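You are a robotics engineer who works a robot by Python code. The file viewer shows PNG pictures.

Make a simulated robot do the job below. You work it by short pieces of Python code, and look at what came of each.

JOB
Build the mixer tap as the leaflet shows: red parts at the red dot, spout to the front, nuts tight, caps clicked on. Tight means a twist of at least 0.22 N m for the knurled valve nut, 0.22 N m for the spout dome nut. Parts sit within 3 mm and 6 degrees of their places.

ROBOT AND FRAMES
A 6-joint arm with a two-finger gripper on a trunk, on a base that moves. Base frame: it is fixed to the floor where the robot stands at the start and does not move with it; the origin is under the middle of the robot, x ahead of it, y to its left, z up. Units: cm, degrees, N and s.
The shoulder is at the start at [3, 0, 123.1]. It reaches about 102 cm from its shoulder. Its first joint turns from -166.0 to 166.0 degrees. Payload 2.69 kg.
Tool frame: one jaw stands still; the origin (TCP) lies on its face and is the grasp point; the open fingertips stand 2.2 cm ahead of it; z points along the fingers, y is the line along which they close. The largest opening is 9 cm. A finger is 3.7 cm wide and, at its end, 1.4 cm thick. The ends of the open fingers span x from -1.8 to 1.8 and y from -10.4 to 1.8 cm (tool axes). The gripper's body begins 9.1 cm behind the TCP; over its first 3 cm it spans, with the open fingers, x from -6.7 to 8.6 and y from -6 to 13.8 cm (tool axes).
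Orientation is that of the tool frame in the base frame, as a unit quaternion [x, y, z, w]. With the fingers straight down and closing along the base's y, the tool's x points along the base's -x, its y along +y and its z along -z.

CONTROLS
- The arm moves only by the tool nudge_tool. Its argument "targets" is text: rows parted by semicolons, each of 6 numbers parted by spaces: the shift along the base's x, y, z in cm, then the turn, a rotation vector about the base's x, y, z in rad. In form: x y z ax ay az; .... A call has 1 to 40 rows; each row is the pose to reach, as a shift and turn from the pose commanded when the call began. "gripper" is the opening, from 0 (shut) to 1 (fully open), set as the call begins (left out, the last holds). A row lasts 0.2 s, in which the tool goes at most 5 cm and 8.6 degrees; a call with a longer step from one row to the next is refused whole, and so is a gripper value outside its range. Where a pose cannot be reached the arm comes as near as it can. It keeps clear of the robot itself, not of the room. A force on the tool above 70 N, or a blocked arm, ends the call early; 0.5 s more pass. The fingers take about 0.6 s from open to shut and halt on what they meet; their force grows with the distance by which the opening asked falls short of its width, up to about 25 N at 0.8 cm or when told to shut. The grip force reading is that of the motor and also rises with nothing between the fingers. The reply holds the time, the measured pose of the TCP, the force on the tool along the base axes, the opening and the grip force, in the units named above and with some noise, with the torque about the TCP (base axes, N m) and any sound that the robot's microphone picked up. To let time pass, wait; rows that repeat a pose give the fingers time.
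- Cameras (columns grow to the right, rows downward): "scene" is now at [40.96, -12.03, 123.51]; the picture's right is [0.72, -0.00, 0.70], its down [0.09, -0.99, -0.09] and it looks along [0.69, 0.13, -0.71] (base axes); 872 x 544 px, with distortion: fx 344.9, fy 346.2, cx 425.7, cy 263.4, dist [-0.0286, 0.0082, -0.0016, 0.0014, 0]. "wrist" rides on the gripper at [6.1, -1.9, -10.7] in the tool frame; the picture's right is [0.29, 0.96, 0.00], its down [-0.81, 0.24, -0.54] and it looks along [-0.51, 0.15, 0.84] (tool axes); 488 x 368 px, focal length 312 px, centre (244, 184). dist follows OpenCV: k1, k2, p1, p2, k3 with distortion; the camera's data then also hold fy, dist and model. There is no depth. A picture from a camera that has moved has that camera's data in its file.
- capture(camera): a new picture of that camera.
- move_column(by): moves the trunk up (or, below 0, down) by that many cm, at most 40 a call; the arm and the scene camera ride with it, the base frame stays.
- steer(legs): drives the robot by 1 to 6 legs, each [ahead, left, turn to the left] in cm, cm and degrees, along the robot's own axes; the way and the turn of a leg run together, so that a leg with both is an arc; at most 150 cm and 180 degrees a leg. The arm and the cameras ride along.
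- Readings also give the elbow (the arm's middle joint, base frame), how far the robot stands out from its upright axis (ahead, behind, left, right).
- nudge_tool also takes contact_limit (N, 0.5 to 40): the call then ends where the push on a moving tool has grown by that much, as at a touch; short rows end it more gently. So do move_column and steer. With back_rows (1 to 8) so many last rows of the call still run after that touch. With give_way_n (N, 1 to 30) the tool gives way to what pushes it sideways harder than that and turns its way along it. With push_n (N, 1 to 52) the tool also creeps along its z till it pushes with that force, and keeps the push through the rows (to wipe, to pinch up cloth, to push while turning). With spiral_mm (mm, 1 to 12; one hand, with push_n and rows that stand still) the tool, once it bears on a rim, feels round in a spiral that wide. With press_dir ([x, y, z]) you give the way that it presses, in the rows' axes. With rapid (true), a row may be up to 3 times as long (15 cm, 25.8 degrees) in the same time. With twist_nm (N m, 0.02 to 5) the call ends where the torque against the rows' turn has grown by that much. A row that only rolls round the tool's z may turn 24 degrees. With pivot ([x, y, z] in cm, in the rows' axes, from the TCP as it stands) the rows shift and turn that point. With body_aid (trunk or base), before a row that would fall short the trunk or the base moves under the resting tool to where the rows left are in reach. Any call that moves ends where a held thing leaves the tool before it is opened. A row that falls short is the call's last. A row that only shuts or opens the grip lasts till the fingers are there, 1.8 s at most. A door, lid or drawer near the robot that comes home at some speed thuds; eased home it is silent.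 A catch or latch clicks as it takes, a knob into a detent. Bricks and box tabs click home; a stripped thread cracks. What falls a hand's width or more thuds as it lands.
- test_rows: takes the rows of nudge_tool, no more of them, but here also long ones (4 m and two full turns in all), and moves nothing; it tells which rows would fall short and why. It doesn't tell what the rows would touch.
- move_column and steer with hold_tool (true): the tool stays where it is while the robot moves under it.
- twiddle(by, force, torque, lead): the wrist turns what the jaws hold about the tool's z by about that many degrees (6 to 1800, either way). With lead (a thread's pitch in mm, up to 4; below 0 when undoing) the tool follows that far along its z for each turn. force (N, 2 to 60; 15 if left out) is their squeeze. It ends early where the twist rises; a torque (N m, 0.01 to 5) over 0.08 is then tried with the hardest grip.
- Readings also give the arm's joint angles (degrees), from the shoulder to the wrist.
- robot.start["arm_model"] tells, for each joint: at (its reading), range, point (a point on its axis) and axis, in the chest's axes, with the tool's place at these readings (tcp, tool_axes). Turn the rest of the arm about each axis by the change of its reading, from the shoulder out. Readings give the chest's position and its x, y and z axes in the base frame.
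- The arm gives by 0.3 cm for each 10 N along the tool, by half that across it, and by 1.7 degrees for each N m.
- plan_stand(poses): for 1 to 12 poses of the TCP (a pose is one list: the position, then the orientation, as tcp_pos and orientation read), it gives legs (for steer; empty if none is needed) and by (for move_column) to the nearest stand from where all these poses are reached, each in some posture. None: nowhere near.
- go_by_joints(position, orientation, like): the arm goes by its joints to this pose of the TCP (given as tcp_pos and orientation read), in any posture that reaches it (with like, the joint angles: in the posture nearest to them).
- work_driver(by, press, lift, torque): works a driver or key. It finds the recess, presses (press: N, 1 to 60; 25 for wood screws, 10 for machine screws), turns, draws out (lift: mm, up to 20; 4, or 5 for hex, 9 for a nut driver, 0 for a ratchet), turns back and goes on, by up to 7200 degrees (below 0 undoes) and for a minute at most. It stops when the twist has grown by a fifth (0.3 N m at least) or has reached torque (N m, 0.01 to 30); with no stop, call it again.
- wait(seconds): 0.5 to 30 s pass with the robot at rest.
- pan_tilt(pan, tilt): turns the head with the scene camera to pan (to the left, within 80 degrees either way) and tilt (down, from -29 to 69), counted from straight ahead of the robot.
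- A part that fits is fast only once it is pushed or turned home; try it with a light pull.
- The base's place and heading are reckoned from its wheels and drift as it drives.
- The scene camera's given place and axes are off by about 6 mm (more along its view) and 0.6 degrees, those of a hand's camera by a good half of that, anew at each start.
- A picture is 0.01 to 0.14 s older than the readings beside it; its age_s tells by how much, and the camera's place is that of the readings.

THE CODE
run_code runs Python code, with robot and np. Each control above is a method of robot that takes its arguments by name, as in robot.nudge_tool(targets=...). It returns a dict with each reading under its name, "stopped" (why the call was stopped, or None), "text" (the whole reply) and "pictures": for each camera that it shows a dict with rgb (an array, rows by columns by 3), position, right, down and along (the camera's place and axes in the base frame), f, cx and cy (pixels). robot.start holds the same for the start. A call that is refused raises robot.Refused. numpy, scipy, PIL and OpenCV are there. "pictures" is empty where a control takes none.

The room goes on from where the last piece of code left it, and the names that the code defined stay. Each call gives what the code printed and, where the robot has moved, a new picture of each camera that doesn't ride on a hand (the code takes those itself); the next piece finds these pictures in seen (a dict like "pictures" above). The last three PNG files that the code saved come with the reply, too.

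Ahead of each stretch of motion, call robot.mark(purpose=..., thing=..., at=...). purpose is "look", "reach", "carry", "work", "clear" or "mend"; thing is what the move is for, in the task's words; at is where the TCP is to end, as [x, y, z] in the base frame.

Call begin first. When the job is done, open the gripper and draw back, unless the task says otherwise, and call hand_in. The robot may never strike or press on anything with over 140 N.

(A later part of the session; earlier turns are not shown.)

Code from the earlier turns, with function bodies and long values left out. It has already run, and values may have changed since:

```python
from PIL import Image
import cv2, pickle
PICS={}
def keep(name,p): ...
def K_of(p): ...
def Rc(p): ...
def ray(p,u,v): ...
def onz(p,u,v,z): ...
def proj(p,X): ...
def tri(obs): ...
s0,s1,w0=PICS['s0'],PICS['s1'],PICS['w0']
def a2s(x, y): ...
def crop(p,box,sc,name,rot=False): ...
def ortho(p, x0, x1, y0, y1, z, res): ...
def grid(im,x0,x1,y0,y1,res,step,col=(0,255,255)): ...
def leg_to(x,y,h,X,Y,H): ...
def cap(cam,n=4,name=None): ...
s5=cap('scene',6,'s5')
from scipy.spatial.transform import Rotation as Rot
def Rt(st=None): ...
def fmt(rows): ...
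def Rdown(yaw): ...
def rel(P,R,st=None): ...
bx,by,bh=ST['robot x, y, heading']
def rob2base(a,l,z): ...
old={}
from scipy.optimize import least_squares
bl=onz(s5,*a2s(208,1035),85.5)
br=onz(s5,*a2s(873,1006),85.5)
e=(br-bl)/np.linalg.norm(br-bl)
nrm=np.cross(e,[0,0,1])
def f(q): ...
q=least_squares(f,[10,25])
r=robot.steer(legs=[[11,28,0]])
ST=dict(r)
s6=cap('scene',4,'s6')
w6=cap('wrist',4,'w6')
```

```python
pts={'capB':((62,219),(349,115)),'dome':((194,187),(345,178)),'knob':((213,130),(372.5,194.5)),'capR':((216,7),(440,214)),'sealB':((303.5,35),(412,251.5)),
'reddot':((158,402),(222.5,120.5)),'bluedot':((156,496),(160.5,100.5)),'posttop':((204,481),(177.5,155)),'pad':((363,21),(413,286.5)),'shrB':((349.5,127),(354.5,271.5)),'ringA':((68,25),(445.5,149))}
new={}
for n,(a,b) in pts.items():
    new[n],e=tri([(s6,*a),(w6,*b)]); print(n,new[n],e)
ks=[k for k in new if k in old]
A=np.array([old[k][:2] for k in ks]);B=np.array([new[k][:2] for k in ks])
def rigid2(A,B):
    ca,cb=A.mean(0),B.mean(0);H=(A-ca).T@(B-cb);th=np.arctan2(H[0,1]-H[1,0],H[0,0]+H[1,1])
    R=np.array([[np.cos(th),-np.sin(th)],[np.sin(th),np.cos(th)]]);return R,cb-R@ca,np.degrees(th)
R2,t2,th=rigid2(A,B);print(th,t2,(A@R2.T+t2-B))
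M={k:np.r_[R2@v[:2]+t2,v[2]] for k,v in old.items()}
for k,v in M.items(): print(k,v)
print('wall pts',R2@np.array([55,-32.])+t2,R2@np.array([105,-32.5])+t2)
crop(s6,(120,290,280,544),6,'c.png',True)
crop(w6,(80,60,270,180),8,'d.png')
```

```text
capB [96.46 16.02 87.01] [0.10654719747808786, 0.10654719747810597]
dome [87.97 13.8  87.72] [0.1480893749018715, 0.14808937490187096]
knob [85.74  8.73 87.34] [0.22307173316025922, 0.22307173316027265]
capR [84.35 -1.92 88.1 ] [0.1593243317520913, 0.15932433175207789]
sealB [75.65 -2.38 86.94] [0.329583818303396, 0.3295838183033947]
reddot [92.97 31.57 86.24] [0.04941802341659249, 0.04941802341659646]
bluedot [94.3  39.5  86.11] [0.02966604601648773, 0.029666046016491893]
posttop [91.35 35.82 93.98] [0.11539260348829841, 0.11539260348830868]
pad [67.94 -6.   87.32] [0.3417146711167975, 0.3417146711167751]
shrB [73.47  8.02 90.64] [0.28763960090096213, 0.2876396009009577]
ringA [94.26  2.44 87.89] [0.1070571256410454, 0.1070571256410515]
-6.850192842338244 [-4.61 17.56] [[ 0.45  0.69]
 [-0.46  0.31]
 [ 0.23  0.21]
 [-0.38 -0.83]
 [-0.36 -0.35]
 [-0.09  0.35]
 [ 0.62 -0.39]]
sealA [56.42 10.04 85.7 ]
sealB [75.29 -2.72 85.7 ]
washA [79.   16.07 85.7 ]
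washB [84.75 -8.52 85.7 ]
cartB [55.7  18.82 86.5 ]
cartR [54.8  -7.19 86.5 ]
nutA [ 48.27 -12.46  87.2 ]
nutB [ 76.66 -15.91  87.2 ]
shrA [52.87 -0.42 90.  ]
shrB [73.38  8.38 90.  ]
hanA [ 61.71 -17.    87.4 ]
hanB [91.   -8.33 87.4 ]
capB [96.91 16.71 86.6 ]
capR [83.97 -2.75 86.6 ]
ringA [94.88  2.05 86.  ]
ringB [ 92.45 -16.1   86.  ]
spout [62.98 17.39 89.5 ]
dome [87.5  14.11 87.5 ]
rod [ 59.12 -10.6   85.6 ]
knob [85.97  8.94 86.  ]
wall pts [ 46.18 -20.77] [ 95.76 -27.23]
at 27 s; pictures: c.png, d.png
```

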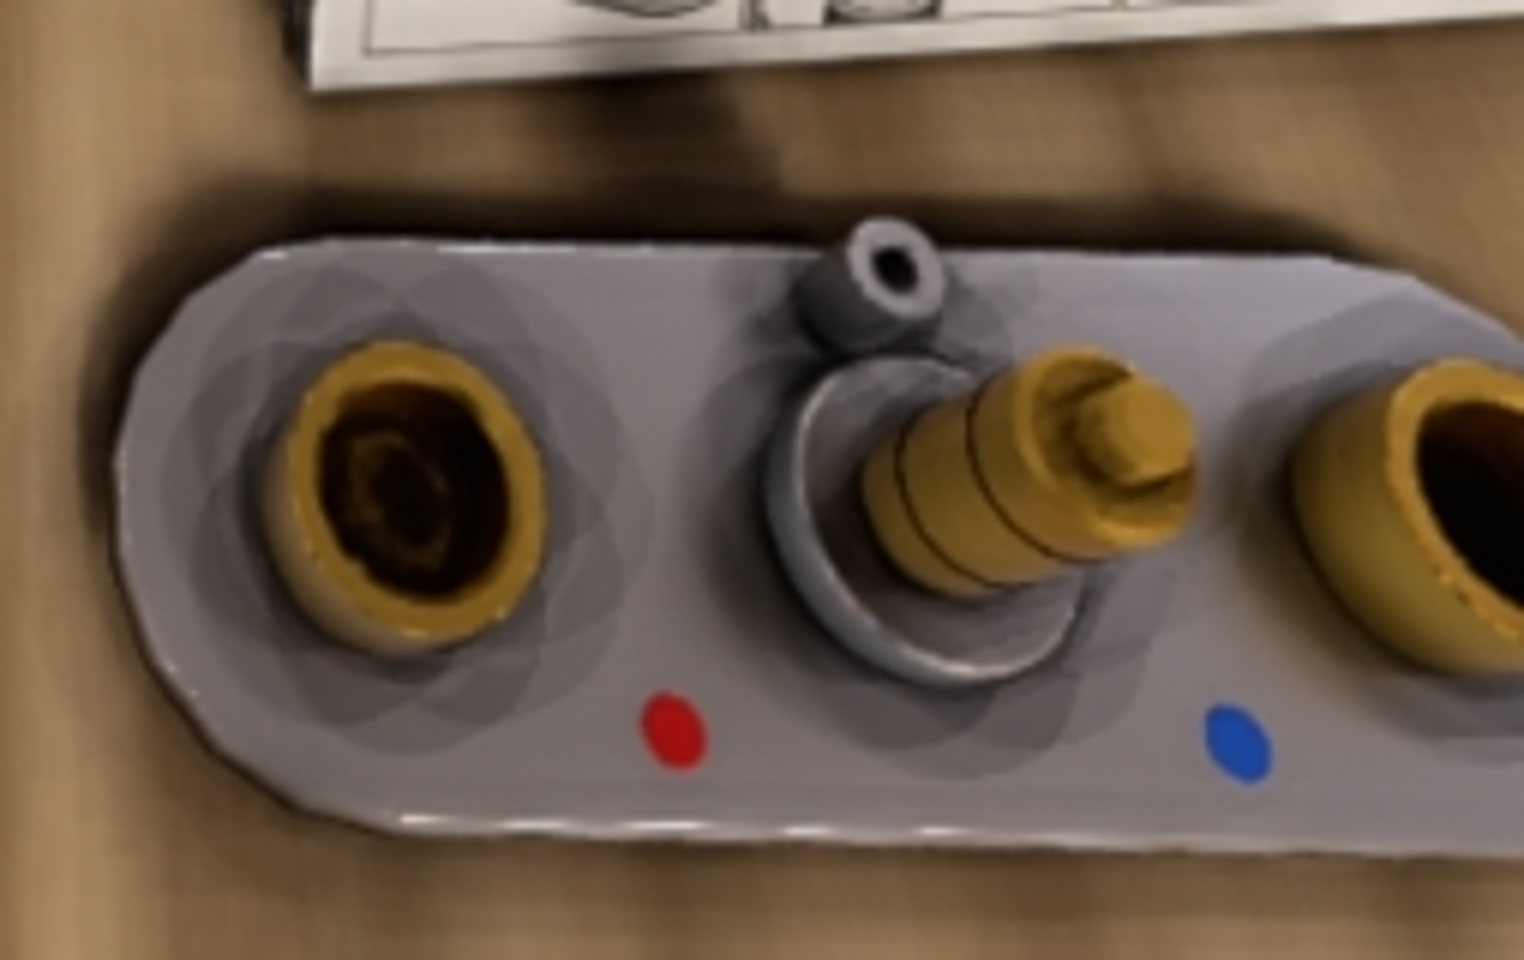

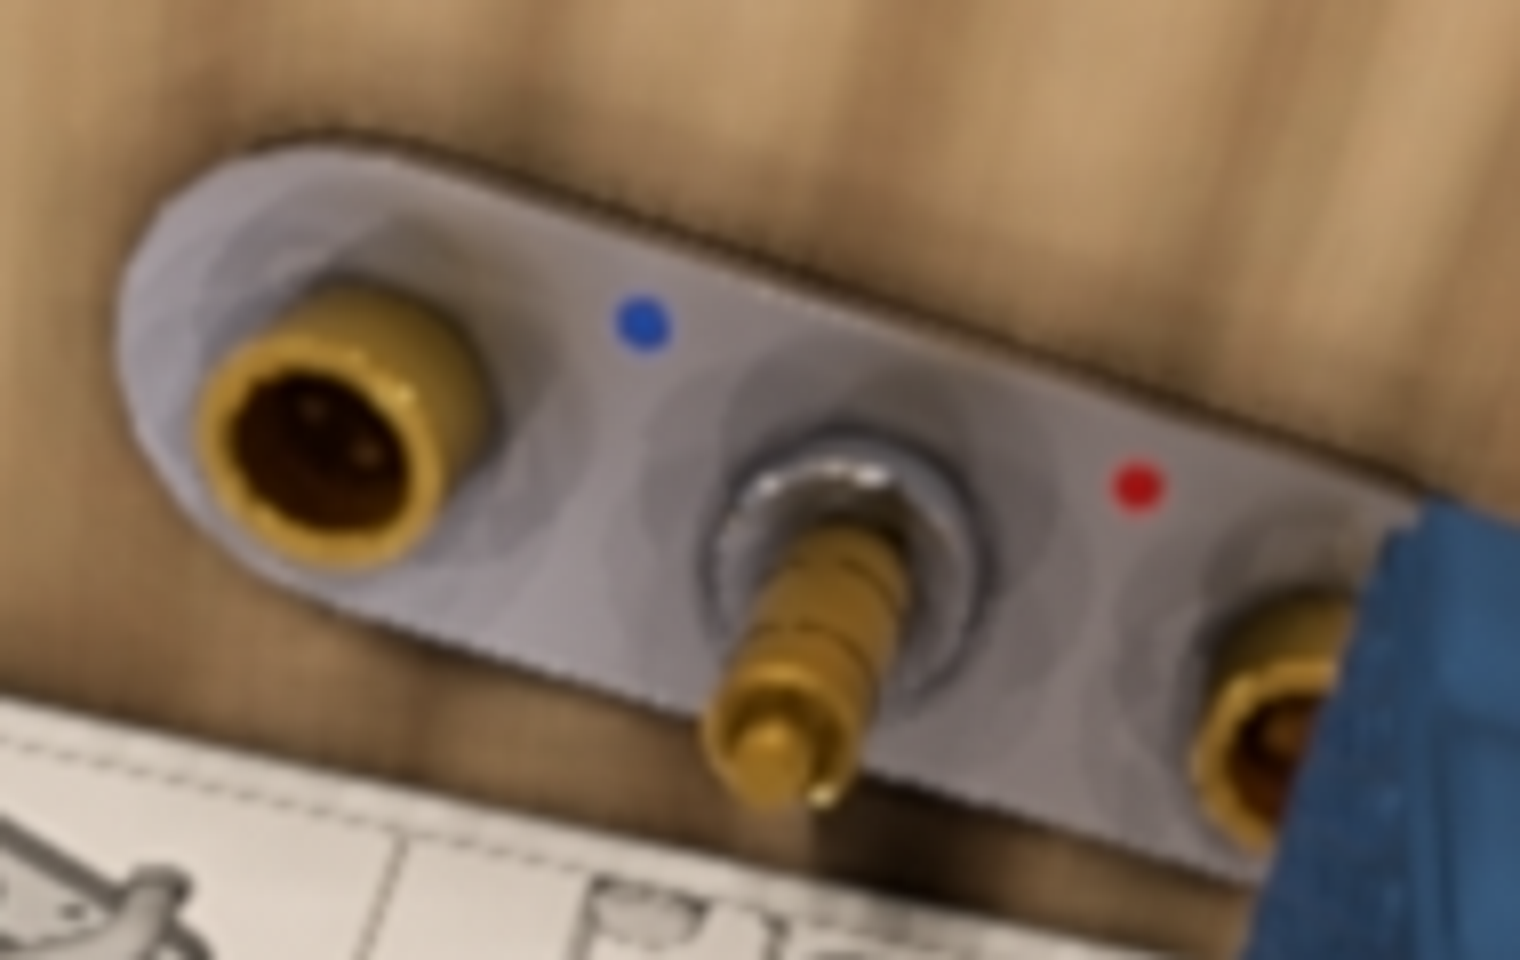

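```python
from scipy.spatial.transform import Slerp
from scipy.interpolate import splprep, splev
YAW0=-7.4
LOG=[]
def upd(r):
    global ST
    ST=dict(r); LOG.append({k:v for k,v in r.items() if k!='pictures'}); return r
def brief(r):
    extra={k:v for k,v in r.items() if k not in ('text','pictures','clock','tcp_pos','orientation','ft_force','moment','opening','grasp_force','joint angles','elbow','trunk travel left (down, up)','robot x, y, heading','stands out','chest position','chest axes','head pan, tilt','stopped')}
    m=Rt(r).as_matrix()
    print('t',r['clock'],'tcp',r['tcp_pos'],'yaw %.1f'%np.degrees(np.arctan2(m[1,0],m[0,0])),'zax',np.round(np.degrees(m[:2,2]),1),'F',r['ft_force'],'M',r['moment'],'open',r['opening'],'gf',r['grasp_force'],'j7',r['joint angles'][-1],'stop',r['stopped'],extra)
def path_rows(way,R1=None,v=4.0,w=7.5,blend=3.0,minrows=2,rspan=(0,1)):
    P0=np.array(ST['tcp_pos'],float); R0=Rt(); R1=R1 if R1 is not None else R0
    pts=[P0]+[np.array(p,float) for p in way]
    dense=[pts[0]]
    for i in range(1,len(pts)):
        if i<len(pts)-1:
            a,b,c=pts[i-1],pts[i],pts[i+1]; la,lc=np.linalg.norm(b-a),np.linalg.norm(c-b)
            p=b+(a-b)*min(blend,la/2)/max(la,1e-9); q=b+(c-b)*min(blend,lc/2)/max(lc,1e-9)
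            dense+= [(1-t)**2*p+2*t*(1-t)*b+t*t*q for t in np.linspace(0,1,9)]
        else: dense.append(pts[i])
    dense=np.array(dense); s=np.r_[0,np.cumsum(np.linalg.norm(np.diff(dense,axis=0),axis=1))]; L=s[-1]
    rv=(R1*R0.inv()).as_rotvec() if not isinstance(R1,np.ndarray) else R1
    ang=np.degrees(np.linalg.norm(rv))
    for n in range(minrows,41):
        t=np.linspace(0,1,n+1); a=0.25 if n>3 else 1e-6
        u=np.where(t<a,t*t/(2*a),np.where(t>1-a,(1-a)-(1-t)**2/(2*a),t-a/2))/(1-a)
        ur=np.clip((u-rspan[0])/(rspan[1]-rspan[0]),0,1)
        if np.diff(u).max()*L<=v and np.diff(ur).max()*ang<=w: break
    else:
        assert np.diff(u).max()*L<=4.95 and np.diff(ur).max()*ang<=8.5,'too long'
    return [list(np.array([np.interp(ui*L,s,dense[:,k]) for k in range(3)])-P0)+list(rv*ri) for ui,ri in zip(u[1:],ur[1:])]
def go(way,R1=None,grip=None,test=True,kw={},**k):
    rows=path_rows(way,R1,**k)
    if test:
        t=robot.test_rows(targets=fmt(rows))
        if 'every row' not in t['text']: raise Exception(t['text'])
    a=dict(targets=fmt(rows),**kw)
    if grip is not None: a['gripper']=float(np.clip(grip/9.0,0,1))
    r=upd(robot.nudge_tool(**a)); brief(r); return r
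def rows_(rows,grip=None,**kw):
    a=dict(targets=fmt([list(x)+[0]*(6-len(x)) for x in rows]),**kw)
    if grip is not None: a['gripper']=float(np.clip(grip/9.0,0,1))
    r=upd(robot.nudge_tool(**a)); brief(r); return r
def cap(cam,n=4,name=None):
    rs=[robot.capture(camera=cam) for i in range(n)]; ps=[q['pictures'][cam] for q in rs]
    p=dict(ps[-1]); p['rgb']=np.clip(np.mean([q['rgb'].astype(float) for q in ps],0)+0.5,0,255).astype(np.uint8)
    for k in ('position','right','down','along'): p[k]=np.mean([q[k] for q in ps],0)
    p['tcp']=np.array(ST['tcp_pos']);p['quat']=np.array(ST['orientation']);p['cam']=cam;p['head']=ST['head pan, tilt'];p['opening']=ST['opening']
    if name: keep(name,p)
    return p
def save(p,name,sc=2):
    Image.fromarray(p['rgb']).resize((int(p['rgb'].shape[1]*sc),int(p['rgb'].shape[0]*sc)),Image.BICUBIC).save(name)
for n,c in (('s6','scene'),('w6','wrist')):
    PICS[n].update(tcp=np.array(ST['tcp_pos']),quat=np.array(ST['orientation']),cam=c,head=ST['head pan, tilt'],opening=9.0)
R0=Rdown(YAW0); ty=R0.as_matrix()[:,1]
P=np.array([75.5,-2.5,96.5])+ty*1.4
robot.mark(purpose='reach',thing='black seal',at=list(P))
go([P],R0,grip=3.4)
w7=cap('wrist',4,'w7'); s7=cap('scene',4,'s7'); print(s7['position'],s7['along'],w7['position'])
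save(w7,'d.png')
```

```text
t 31.2 tcp [75.45, -4.03, 96.71] yaw -7.8 zax [ 0. -0.] F [-0.1, -1.4, -0.7] M [0.01, -0.04, 0.01] open 3.36 gf 0.1 j7 13.6 stop None {"joints allow a turn about the tool's z of": [160.0, -180.0]}
[ 67.5  -14.62 105.86] [-0.66  0.09 -0.74] [ 81.8   -3.   107.37]
at 31 s; pictures: scene, d.png
```

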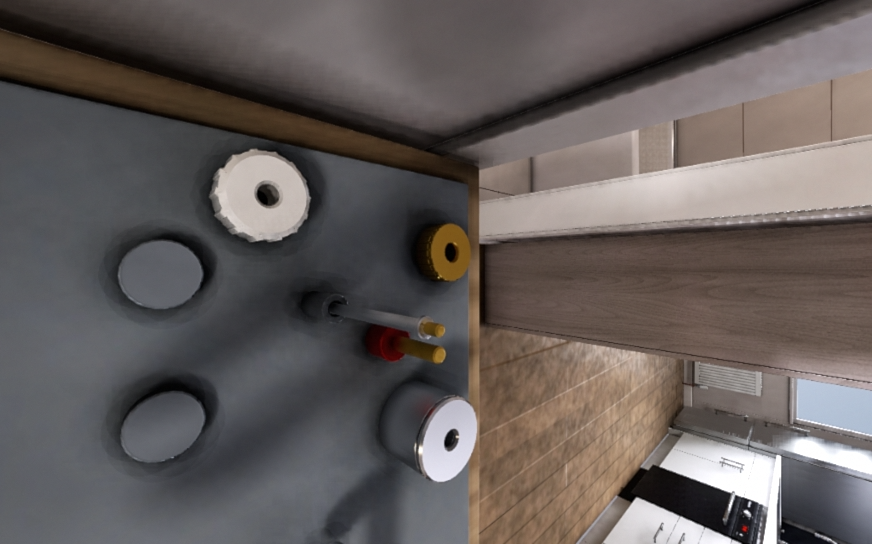

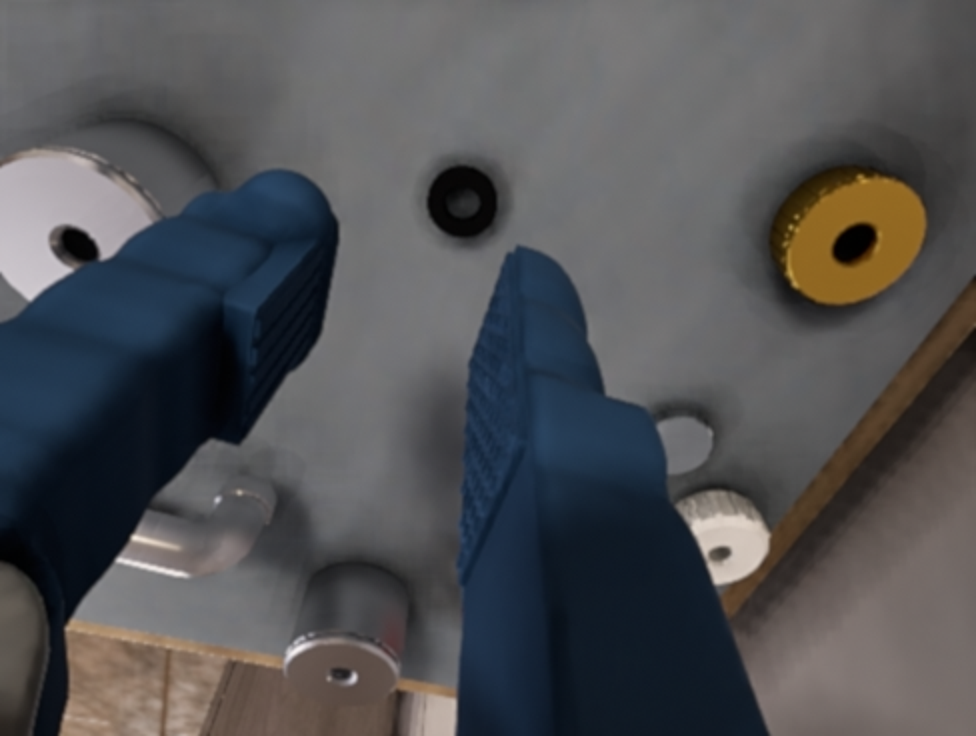

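```python
robot.mark(purpose='look',thing='fingertips and black seal',at=ST['tcp_pos'])
r=upd(robot.pan_tilt(pan=22,tilt=38)); brief(r)
s8=cap('scene',4,'s8'); w8=cap('wrist',4,'w8')
Rm=Rt().as_matrix()
print((s8['position']-ST['tcp_pos'])@Rm, s8['along']@Rm,(w8['position']-ST['tcp_pos'])@Rm, Rm.T@Rc(w8))
save(s8,'c.png')
crop(w8,(100,60,340,300),5,'d.png')
```

```text
t 33.0 tcp [75.44, -3.99, 96.68] yaw -7.8 zax [ 0.1 -0. ] F [0.0, 1.0, 0.6] M [-0.01, 0.0, -0.03] open 3.36 gf 0.1 j7 13.5 stop None {}
[ 3.38  5.13 -7.84] [ 0.29 -0.62  0.73] [  6.16  -1.88 -10.65] [[ 0.29 -0.81 -0.51]
 [ 0.96  0.25  0.15]
 [ 0.   -0.54  0.84]]
at 33 s; pictures: scene, c.png, d.png
```

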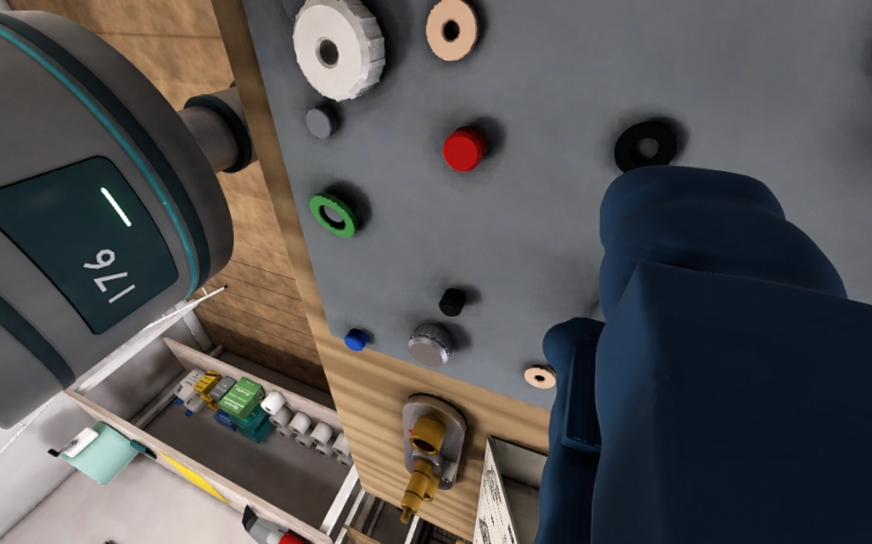

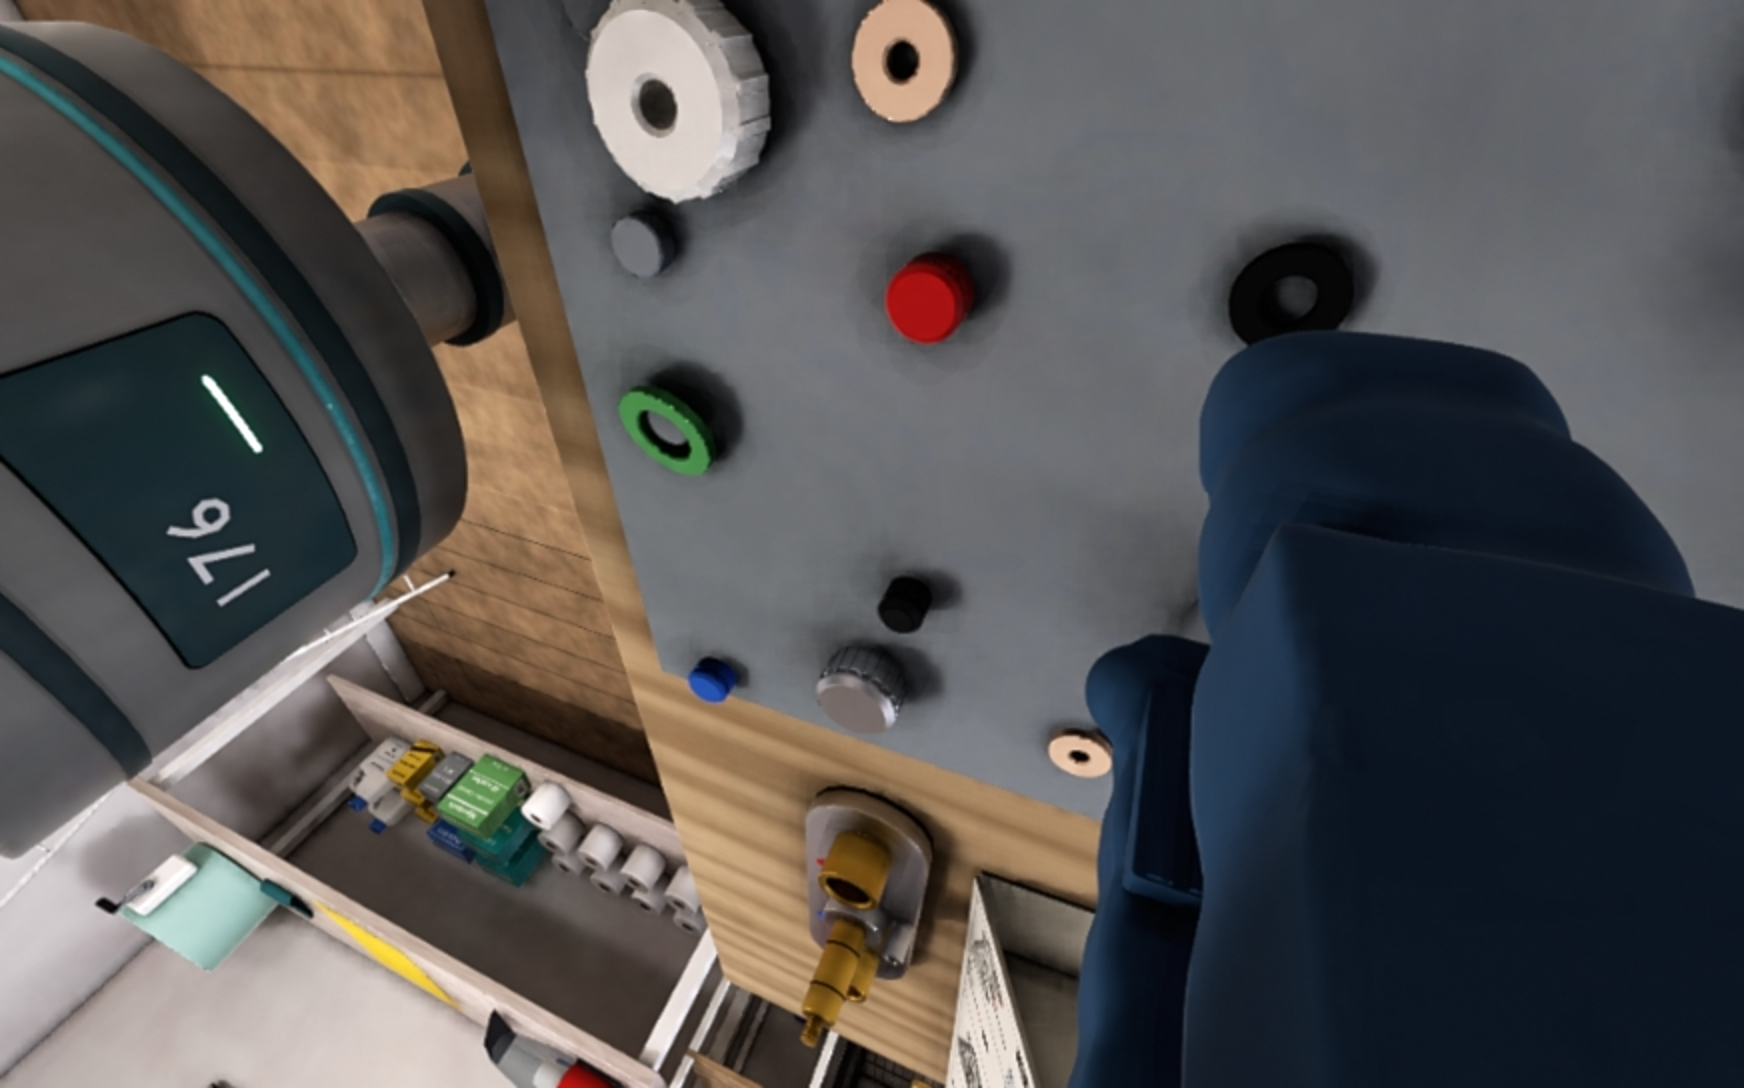

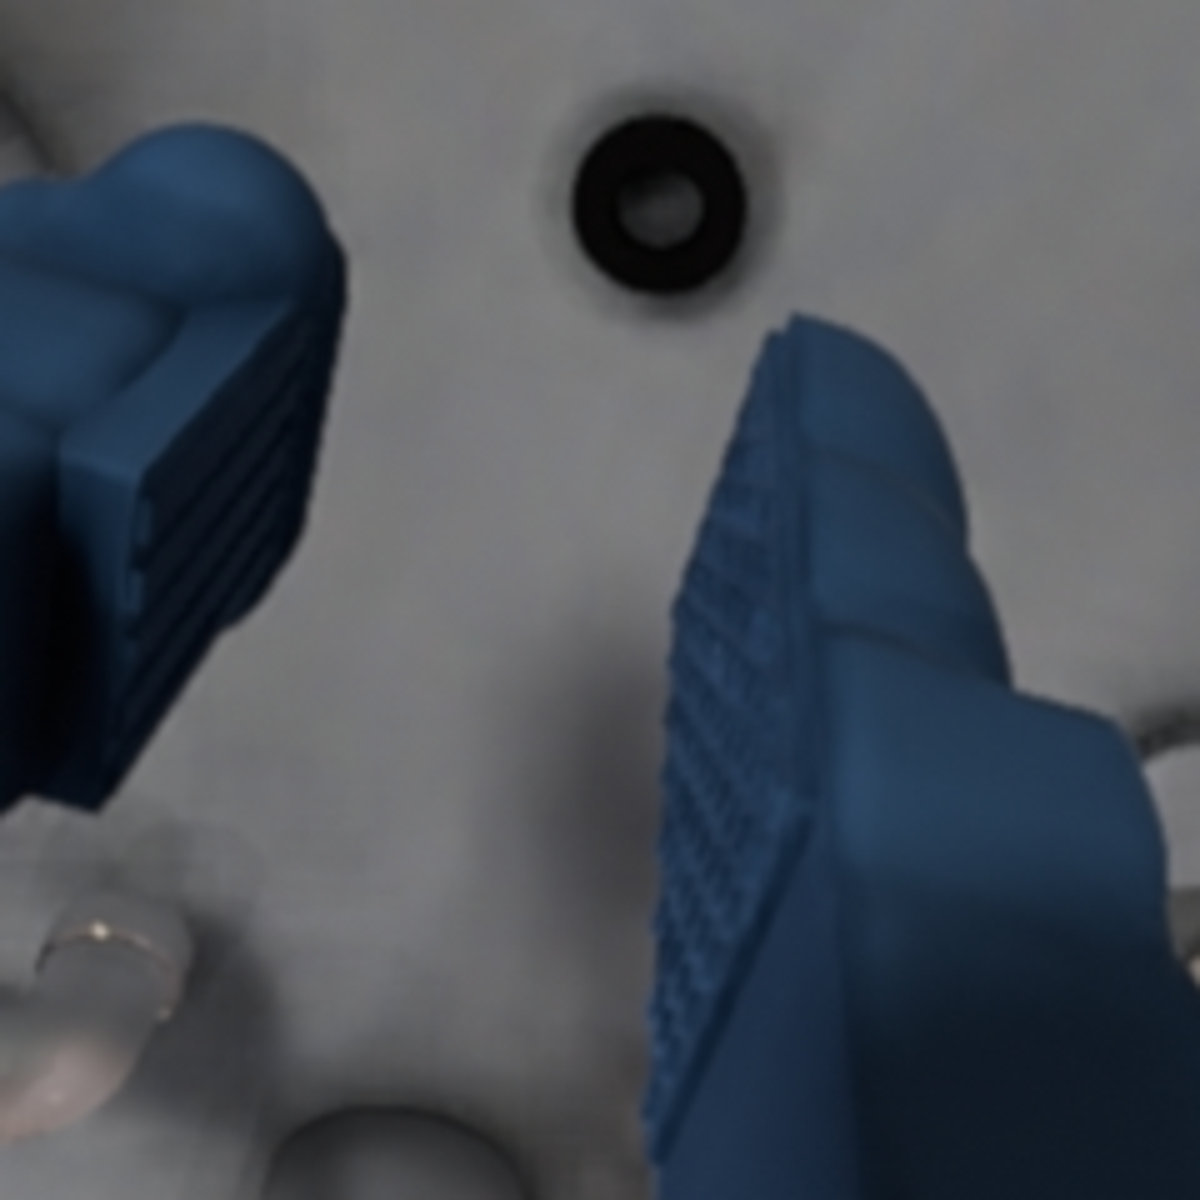

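```python
from scipy.ndimage import map_coordinates, gaussian_filter
CAL={'wrist':np.zeros(6),'scene':np.zeros(6)}
def campose(p,cal=None):
    c=(cal or CAL)[p['cam']]; R=Rc(p)
    o=np.array(p['position'],float)+R@c[3:]; R=R@Rot.from_rotvec(c[:3]).as_matrix()
    if 'adj' in p: o=o+p['adj'][3:]; R=Rot.from_rotvec(p['adj'][:3]).as_matrix()@R
    return o,R
def norm_pts(p,uv):
    K,d=K_of(p); n=cv2.undistortPoints(np.array(uv,float).reshape(-1,1,2),K,d).reshape(-1,2)
    return np.c_[n,np.ones(len(n))]
def proj(p,X,cal=None):
    K,d=K_of(p); o,R=campose(p,cal) if 'cam' in p else (p['position'],Rc(p)); c=(np.atleast_2d(np.array(X,float))-o)@R
    uv,_=cv2.projectPoints(c.reshape(-1,1,3),np.zeros(3),np.zeros(3),K,d); return uv.reshape(-1,2)
def ray(p,u,v):
    o,R=campose(p) if 'cam' in p else (np.array(p['position'],float),Rc(p)); w=R@norm_pts(p,[[u,v]])[0]; return o,w/np.linalg.norm(w)
def circ(c,r,n=72,a0=0,a1=360):
    a=np.radians(np.linspace(a0,a1,n,endpoint=False)); return np.c_[c[0]+r*np.cos(a),c[1]+r*np.sin(a),np.full(n,c[2])]
def contour(p,c,r,h=0,n=72):
    # c = centre of top face, h = height below it; returns image contour points (closed)
    top=proj(p,circ(c,r,n))
    if h==0: return top
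    bot=proj(p,circ([c[0],c[1],c[2]-h],r,n))
    hull=cv2.convexHull(np.r_[top,bot].astype(np.float32)).reshape(-1,2).astype(float)
    hull=np.r_[hull,hull[:1]]; s=np.r_[0,np.cumsum(np.linalg.norm(np.diff(hull,axis=0),axis=1))]
    t=np.linspace(0,s[-1],n,endpoint=False); return np.c_[np.interp(t,s,hull[:,0]),np.interp(t,s,hull[:,1])]
def fingermask(p):
    if '_fm' in p: return p['_fm']
    im=p['rgb'].astype(float)+2; r,g,b=im[...,0],im[...,1],im[...,2]
    m=((b>1.45*r)&(g>1.15*r)&(b<2.3*g)&(b>14)).astype(np.uint8)
    m=cv2.morphologyEx(m,cv2.MORPH_OPEN,np.ones((5,5),np.uint8))
    n,l,st,_=cv2.connectedComponentsWithStats(m); mm=np.isin(l,[i for i in range(1,n) if st[i,4]>2500]).astype(np.uint8)
    p['_fm']=cv2.dilate(cv2.morphologyEx(mm,cv2.MORPH_CLOSE,np.ones((7,7),np.uint8)),np.ones((5,5),np.uint8))>0; return p['_fm']
def chan(p,ch):
    im=p['rgb'].astype(float); r,g,b=im[...,0],im[...,1],im[...,2]
    return {'lum':(r+g+b)/3,'yel':(r+g)/2-b,'red':r-(g+b)/2,'blue':b-(r+g)/2,'green':g-(r+b)/2,'rb':r-b,'r':r}[ch]
def edges(p,c,r,h=0,ch='lum',sign=0,k=3,n=72,thr=3,sel=None,mask=True):
    # sign +1: inside brighter than outside (in that channel), -1: inside darker
    C=contour(p,c,r,h,n); T=np.roll(C,-1,0)-np.roll(C,1,0); N=np.c_[T[:,1],-T[:,0]]; N/=np.linalg.norm(N,axis=1)[:,None]
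    N*=np.sign(((C-C.mean(0))*N).sum(1))[:,None]
    I=gaussian_filter(chan(p,ch),0.5); s=np.arange(-k-1,k+1.01,0.25); out=[]
    fm=fingermask(p); H,W=I.shape
    for q,nn in zip(C,N):
        if sel is not None and not sel(q,nn): continue
        L=q+s[:,None]*nn
        if L.min()<1 or L[:,0].max()>W-2 or L[:,1].max()>H-2: continue
        v=map_coordinates(I,[L[:,1],L[:,0]],order=3 if False else 1); g=(v[:-4]-v[4:]); ss=s[2:-2]
        g=g*sign if sign else np.abs(g)
        i=int(np.argmax(g))
        if g[i]<thr or i in (0,len(g)-1): continue
        lo,hi=i,i
        while lo>0 and g[lo-1]>0.5*g[i]: lo-=1
        while hi<len(g)-1 and g[hi+1]>0.5*g[i]: hi+=1
        ww=g[lo:hi+1]-0.5*g[i]; e=q+nn*(ww@ss[lo:hi+1])/ww.sum()
        if mask and fm[int(round(e[1])),int(round(e[0]))]: continue
        out.append(e)
    return np.array(out).reshape(-1,2)
def resid(p,npts,c,r,h=0,cal=None):
    o,R=campose(p,cal); w=npts@R.T
    t0=(c[2]-o[2])/w[:,2]; t1=(c[2]-h-o[2])/w[:,2]
    d0=o[:2]-np.array(c[:2]); ts=-(w[:,:2]@d0)/np.maximum((w[:,:2]**2).sum(1),1e-9)
    t=np.clip(ts,np.minimum(t0,t1),np.maximum(t0,t1))
    q=d0+w[:,:2]*t[:,None]; return (np.linalg.norm(q,axis=1)-r)*p['f']/t
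def fit(obs,c,r,h=0,free='xyr',it=3,k=4,show=False,**kw):
    c=np.array(c,float); P=np.r_[c,r,h]; idx=['xyzrh'.index(a) for a in free]
    if isinstance(obs,dict): obs=[obs]
    for i in range(it):
        E=[edges(p,P[:3],P[3],P[4],k=(k if i==0 else 2),**kw) for p in obs]; Ns=[norm_pts(p,e) if len(e) else None for p,e in zip(obs,E)]
        def f(x):
            Q=P.copy();Q[idx]=x; return np.concatenate([resid(p,n,Q[:3],Q[3],Q[4]) for p,n in zip(obs,Ns) if n is not None])
        s=least_squares(f,P[idx],loss='cauchy',f_scale=0.4); P[idx]=s.x
    fit.E=E; fit.rms=float(np.median(np.abs(s.fun))); fit.n=len(s.fun)
    return P
def view(p,items,name,sc=6,box=None,E=None,gain=1.0,gam=1.0):
    Cs=[contour(p,q[:3],q[3],q[4] if len(q)>4 else 0,120) for q in items]
    if box is None:
        a=np.concatenate(Cs); box=(int(a[:,0].min()-25),int(a[:,1].min()-25),int(a[:,0].max()+25),int(a[:,1].max()+25))
    rgb=(255*np.clip(gain*(p['rgb']/255.)**gam,0,1)).astype(np.uint8)
    im=np.array(Image.fromarray(rgb).crop(box).resize(((box[2]-box[0])*sc,(box[3]-box[1])*sc),Image.BICUBIC))
    cols=[(0,255,0),(255,0,255),(0,255,255),(255,255,0),(255,80,80),(255,255,255)]
    for i,C in enumerate(Cs):
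        for q in C[::2]:
            cv2.circle(im,tuple(int(round(v)) for v in (q-box[:2]+0.5)*sc-0.5),1,cols[i%6],-1)
    if E is not None:
        for q in E: cv2.circle(im,tuple(int(round(v)) for v in (q-box[:2]+0.5)*sc-0.5),1,(255,0,0),-1)
    if name: Image.fromarray(im).save(name)
    return im
np.set_printoptions(precision=3,suppress=True,linewidth=150)
w6,s6=PICS['w6'],PICS['s6']
for p,uv in ((w8,(231.5,100.5)),(w6,(412,251.5)),(s8,(646,148)),(s6,(303.5,35))):
    c=onz(p,*uv,85.6); c[2]=85.8
    q=fit(p,c,1.15,0.4,'xyr',ch='lum',sign=-1); print(p['cam'],q,fit.rms,fit.n)
print(tri([(w8,231.5,100.5),(w6,412,251.5)]),tri([(w8,37.5,122.5),(w6,354.5,271.5)]),tri([(w8,360,276.5),(w6,454.5,318.5)]))
print(tri([(w8,231.5,100.5),(s8,646,148)]))
```

```text
wrist [74.872 -3.11  85.8    1.227  0.4  ] 0.07964770051258707 72
wrist [74.334 -3.228 85.8    1.142  0.4  ] 0.10681004681134716 72
scene [75.305 -3.275 85.8    1.27   0.4  ] 0.10956699551298019 48
scene [75.166 -3.447 85.8    1.231  0.4  ] 0.07529352730843272 72
(array([74.835, -3.013, 85.917]), [0.18705265341449828, 0.18705265341451255]) (array([73.112,  7.958, 90.217]), [0.2038236807278856, 0.2038236807278792]) (array([ 61.542, -16.615,  88.161]), [0.13842874958761756, 0.13842874958761253])
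(array([75.033, -3.191, 85.441]), [0.18935689146205775, 0.18935689146206763])
at 33 s; pictures: none, as the robot has not moved
```

```python
def ax(R=None): 
    m=(R or Rt()).as_matrix(); return m[:,0],m[:,1],m[:,2]
P=np.array([74.9,-3.1,90.6])+ty*1.5
robot.mark(purpose='reach',thing='black seal',at=list(P))
go([P],R0)
w9=cap('wrist',5,'w9'); s9=cap('scene',4,'s9')
q=fit(w9,[74.87,-3.11,85.8],1.22,0.4,'xyr',k=8,ch='lum',sign=-1); print(q,fit.rms,fit.n)
q=fit([w8,w9],q[:3],1.22,0.4,'xyzr',k=4,ch='lum',sign=-1); print(q,fit.rms,fit.n)
q=fit([w8,w9],q[:3],1.22,0.4,'xyzrh',k=4,ch='lum',sign=-1); print(q,fit.rms,fit.n)
view(w9,[q],'d.png',5,box=(100,60,340,300),gam=0.6)
```

```text
t 33.8 tcp [74.65, -4.57, 90.6] yaw -7.2 zax [0.2 0.1] F [-0.2, -0.6, 0.6] M [-0.03, 0.02, 0.02] open 3.36 gf 0.0 j7 13.6 stop None {"joints allow a turn about the tool's z of": [160.0, -180.0]}
[74.798 -3.152 85.8    1.246  0.4  ] 0.07293728757379311 72
[75.066 -3.152 86.471  1.187  0.4  ] 0.2918864003578383 144
[75.067 -3.153 86.081  1.188 -0.387] 0.28683539200925356 144
at 34 s; pictures: scene, d.png
```

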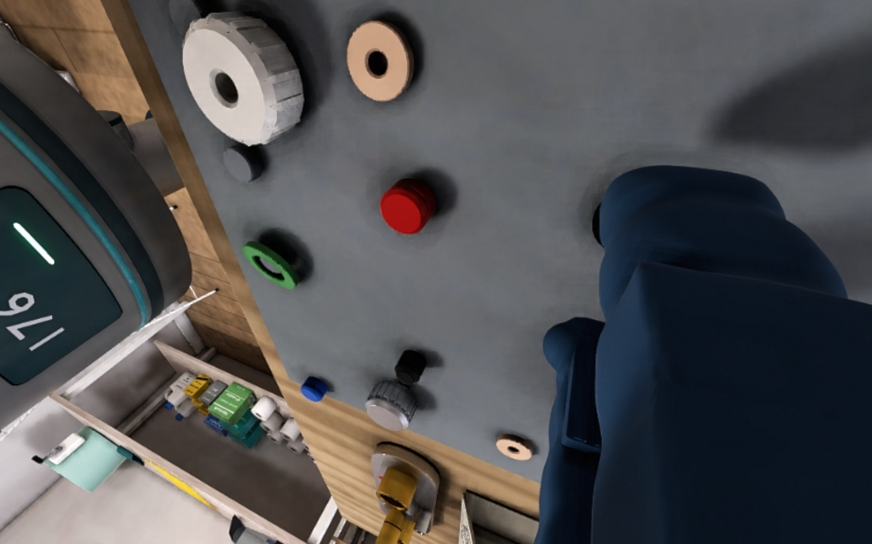

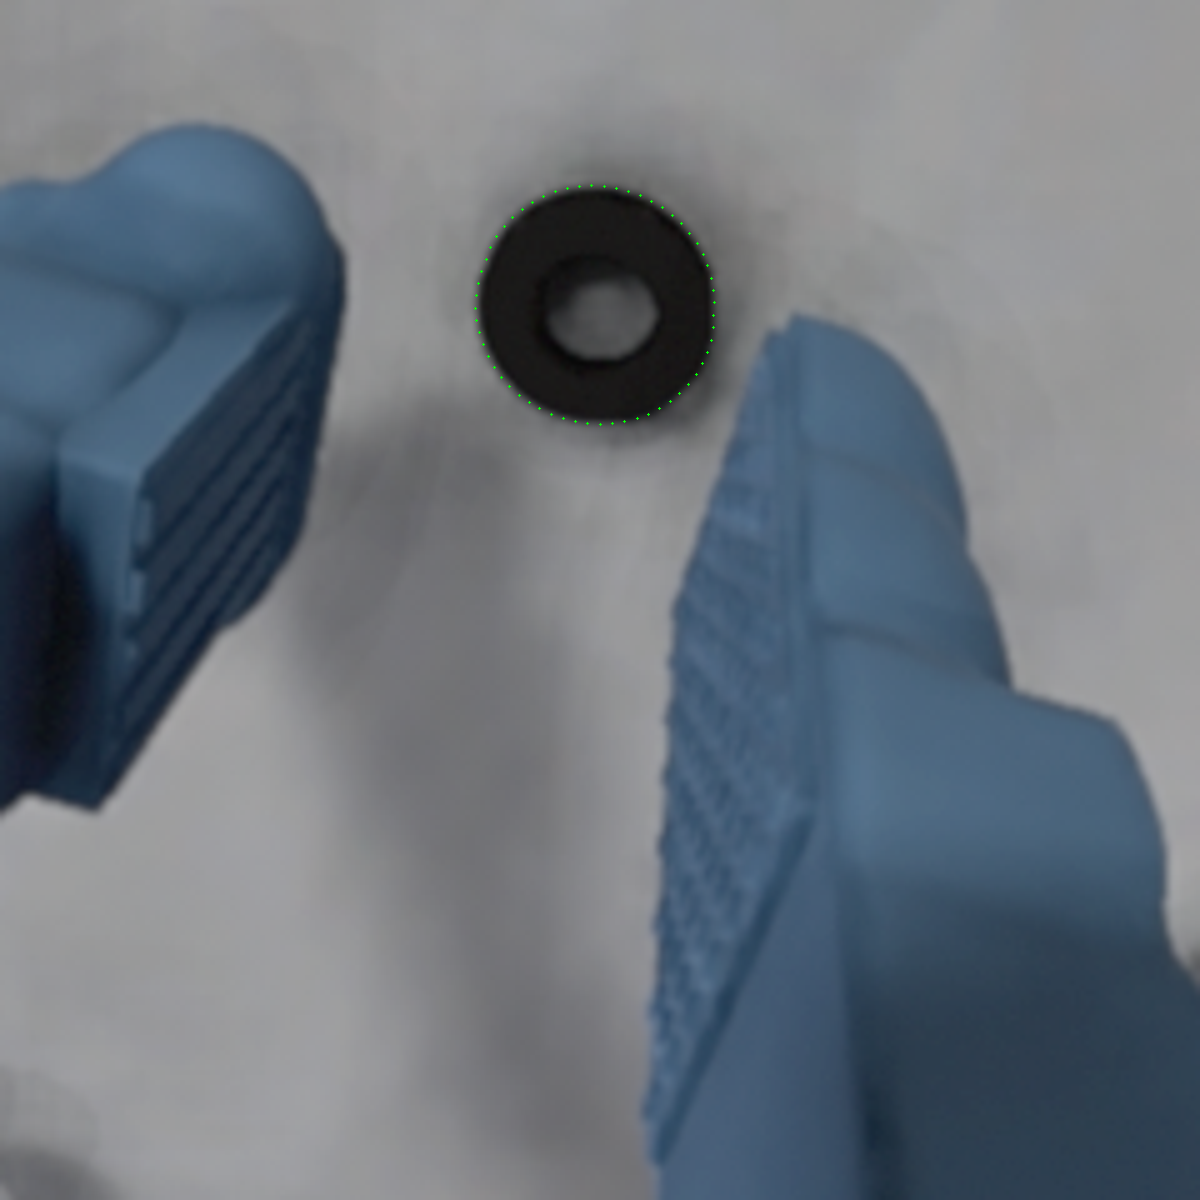

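```python
def toolray(p,u,v):
    o,w=ray(p,u,v); Rm=Rot.from_quat(p['quat']).as_matrix(); return (o-p['tcp'])@Rm, w@Rm
def tplane(p,u,v,axis,val):
    o,w=toolray(p,u,v); return o+w*(val-o[axis])/w[axis]
def c2p(x,y,box=(100,60),sc=5): return (x+0.5)/sc-0.5+box[0],(y+0.5)/sc-0.5+box[1]
for n,xy in [('tip near',(770,335)),('body tip near',(795,315)),('tip far',(672,605)),('top near',(790,800)),('top far',(645,1115))]:
    print(n,tplane(w9,*c2p(*xy),1,0.0),tplane(w9,*c2p(*xy),2,2.2),tplane(w9,*c2p(*xy),0,1.6 if 'near' in n else -1.6))
for n,xy in [('mv bulb',(195,125)),('mv tip edge',(345,265)),('mv pad near front',(295,300)),('mv pad near back',(138,475)),('mv pad far front',(305,535)),('mv pad far back',(100,808))]:
    print(n,tplane(w9,*c2p(*xy),2,2.2),tplane(w9,*c2p(*xy),0,1.6 if 'far' not in n else -1.6))
# mat height from several features, w8/w9
def blobfit(obs,c,r,h,**k):
    q=fit(obs,c,r,h,'xyzr',**k); return q,fit.rms,fit.n
c=onz(w8,426,122,88); print(c)
print(blobfit([w8,w9],c,0.6,0,ch='r',sign=-1,k=6))
save(w9,'c.png')
```

```text
tip near [1.279 0.    2.131] [1.253 0.01  2.2  ] [ 1.6   -0.126  1.278]
body tip near [1.856 0.    1.182] [1.492 0.162 2.2  ] [1.6   0.114 1.897]
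tip far [-1.895  0.     2.571] [-1.671 -0.053  2.2  ] [-1.6   -0.07   2.083]
top near [ 1.11   0.    -4.086] [-3.636  1.797  2.2  ] [ 1.6   -0.186 -4.735]
top far [-1.909  0.    -3.774] [-8.818  1.631  2.2  ] [-1.6   -0.073 -4.041]
mv bulb [ 1.625 -5.023  2.2  ] [ 1.6   -5.041  2.272]
mv tip edge [ 0.806 -3.659  2.2  ] [ 1.6   -3.394  0.267]
mv pad near front [ 0.37  -4.021  2.2  ] [ 1.6   -3.564 -0.568]
mv pad near back [-1.74  -5.156  2.2  ] [ 1.6   -3.766 -3.293]
mv pad far front [-1.926 -3.584  2.2  ] [-1.6   -3.515  1.676]
mv pad far back [-5.851 -5.157  2.2  ] [-1.6   -3.996 -2.388]
[ 76.25  -15.779  88.   ]
(array([ 76.225, -15.966,  87.873,   0.691,   0.   ]), 0.18179638835556144, 101)
at 34 s; pictures: c.png
```

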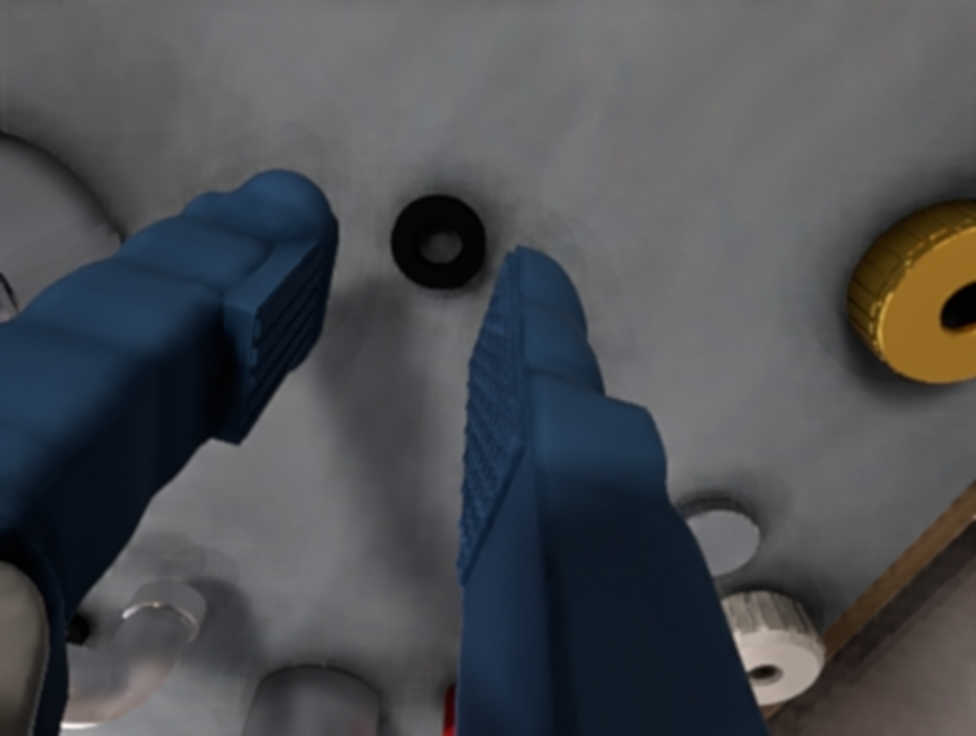

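```python
q=fit(w9,[74.95,-3.15,86.2],1.22,0.4,'xyr',k=5,ch='lum',sign=-1); print(q)
tx,ty,tz=ax(R0)
XC=-0.2
P=q[:3]-tx*XC+ty*1.42; P[2]=89.0
d=P-ST['tcp_pos']; print(d)
rows=[d*0.5,d]+[d+[0,0,-0.2*i] for i in range(1,9)]
r=rows_(rows,contact_limit=3)
w10=cap('wrist',5,'w10')
q=fit(w10,q[:3],1.22,0.4,'xyr',k=6,ch='lum',sign=-1); print(q)
view(w10,[q],'d.png',5,box=(100,60,340,300),gam=0.6)
```

```text
[74.953 -3.16  86.2    1.213  0.4  ]
[ 0.319 -0.024 -1.6  ]
t 36.3 tcp [74.93, -4.6, 87.93] yaw -7.2 zax [0.1 0.1] F [-0.4, 1.0, 1.1] M [0.0, 0.0, 0.0] open 3.36 gf 0.1 j7 13.9 stop stopped in row 9: the force on the tool changed by as much as was asked; the commanded pose now lies on the row's line, as far along as the tool got {"joints allow a turn about the tool's z of": [160.0, -180.0], 'stopped in row 9': "the force on the tool changed by as much as was asked; the commanded pose now lies on the row's line, as far along as the tool got"}
[74.916 -3.139 86.2    1.212  0.4  ]
at 36 s; pictures: scene, d.png
```

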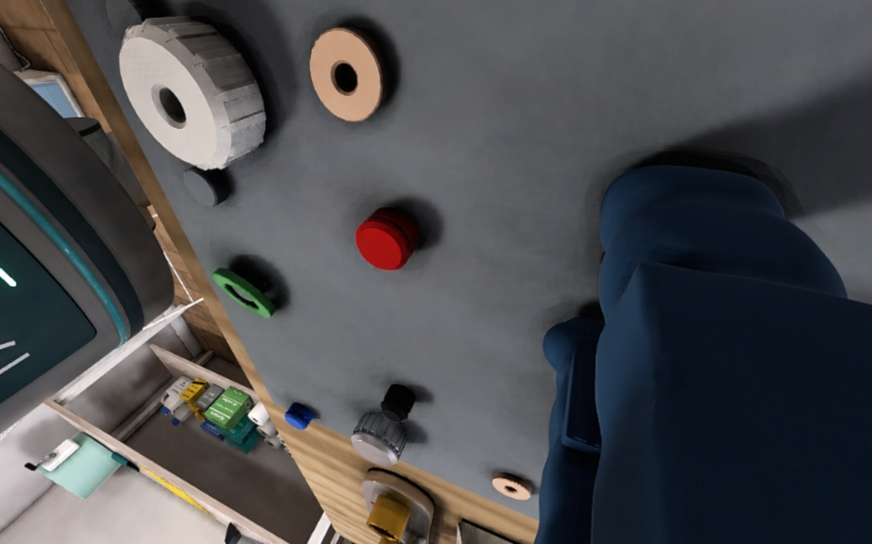

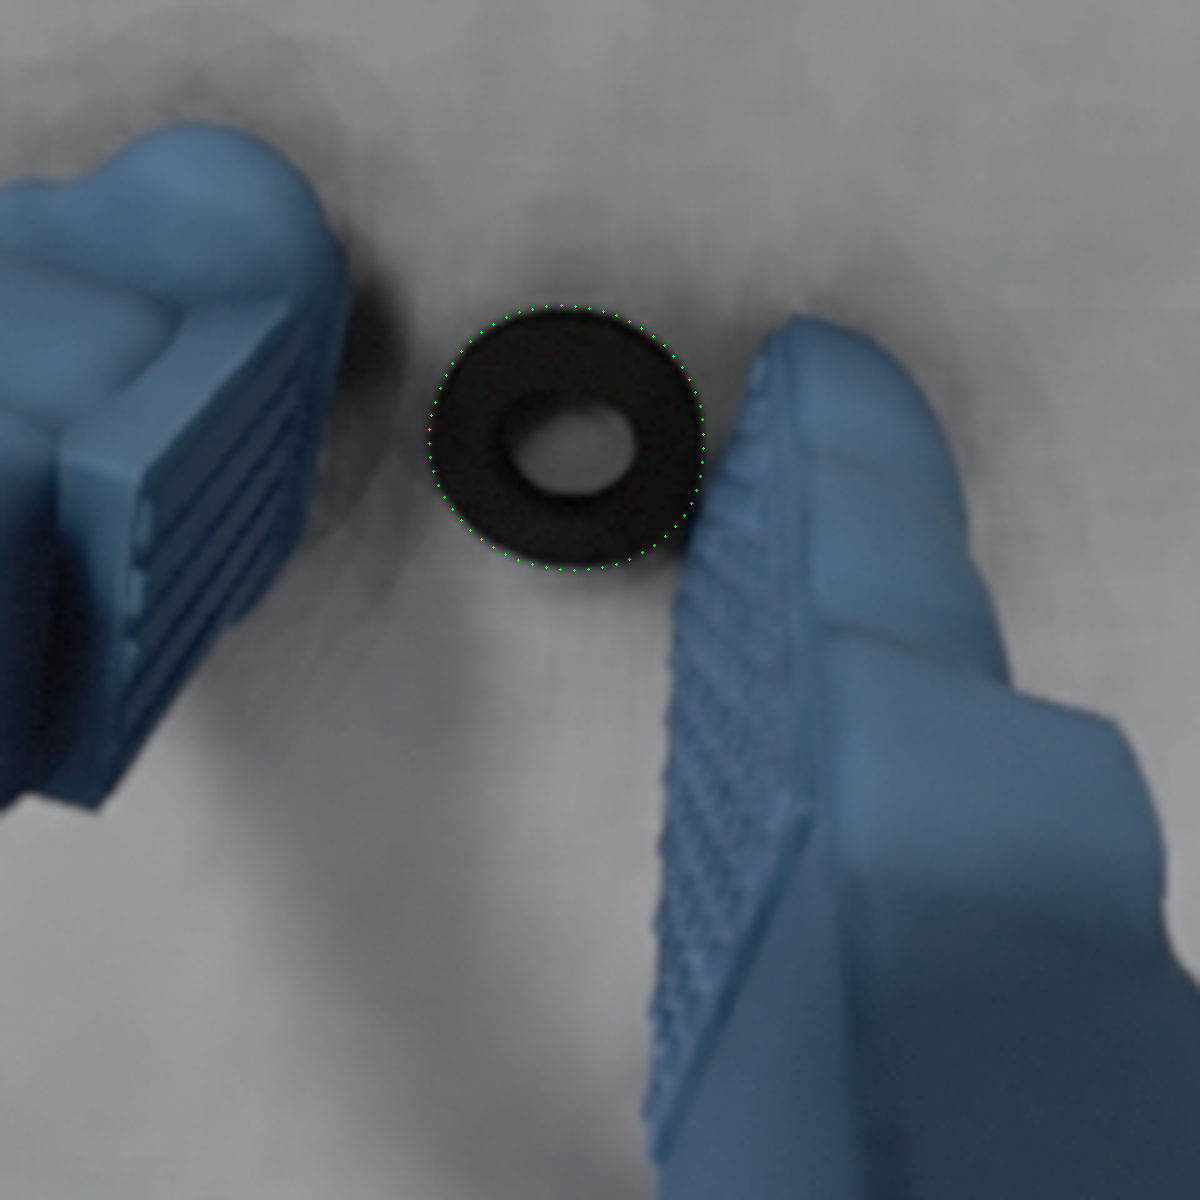

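```python
ZMAT=85.73
r=rows_([[0,0,0.05]]*4,grip=1.9)
w11=cap('wrist',5,'w11')
q=fit(w11,q[:3]+ty*0.2,1.21,0.4,'xyr',k=6,ch='lum',sign=-1); print(q)
def totool(p,X): return (np.array(X[:3])-p['tcp'])@Rot.from_quat(p['quat']).as_matrix()
def fromtool(p,x): return p['tcp']+Rot.from_quat(p['quat']).as_matrix()@np.array(x[:3])
print(totool(w11,q))
view(w11,[q],'d.png',5,box=(100,60,340,300),gam=0.6)
# tap features from w6/s6
for nm,uv,z in (('blue sock',(120,115.5),88.8),):
    c=onz(w6,*uv,z); print(c)
    qq=fit(w6,c,1.3,0,'xyr',ch='r',sign=-1); print(qq,fit.rms,fit.n)
c=onz(s6,198.5,358.5,88.8); qq=fit(s6,c,1.3,0,'xyr',ch='r',sign=-1); print(qq,fit.rms,fit.n)
print(tri([(s6,198.5,358.5),(s8,426,443)]))
```

```text
t 37.4 tcp [74.92, -4.64, 88.09] yaw -7.2 zax [0.1 0.1] F [-0.2, 0.1, 0.2] M [0.03, 0.0, 0.01] open 1.84 gf 0.1 j7 13.9 stop None {'mean force': [-0.24, -0.13, -0.19], "joints allow a turn about the tool's z of": [160.0, -180.0]}
[75.    -3.216 86.2    1.214  0.4  ]
[-0.103 -1.418  1.893]
[92.659 43.66  88.8  ]
[92.542 43.718 88.8    1.282  0.   ] 0.22670803641314557 72
[89.901 28.12  88.8    1.338  0.   ] 0.15357031171500174 72
(array([89.84 , 28.257, 88.241]), [0.021028661393999136, 0.021028661393966662])
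at 37 s; pictures: scene, d.png
```

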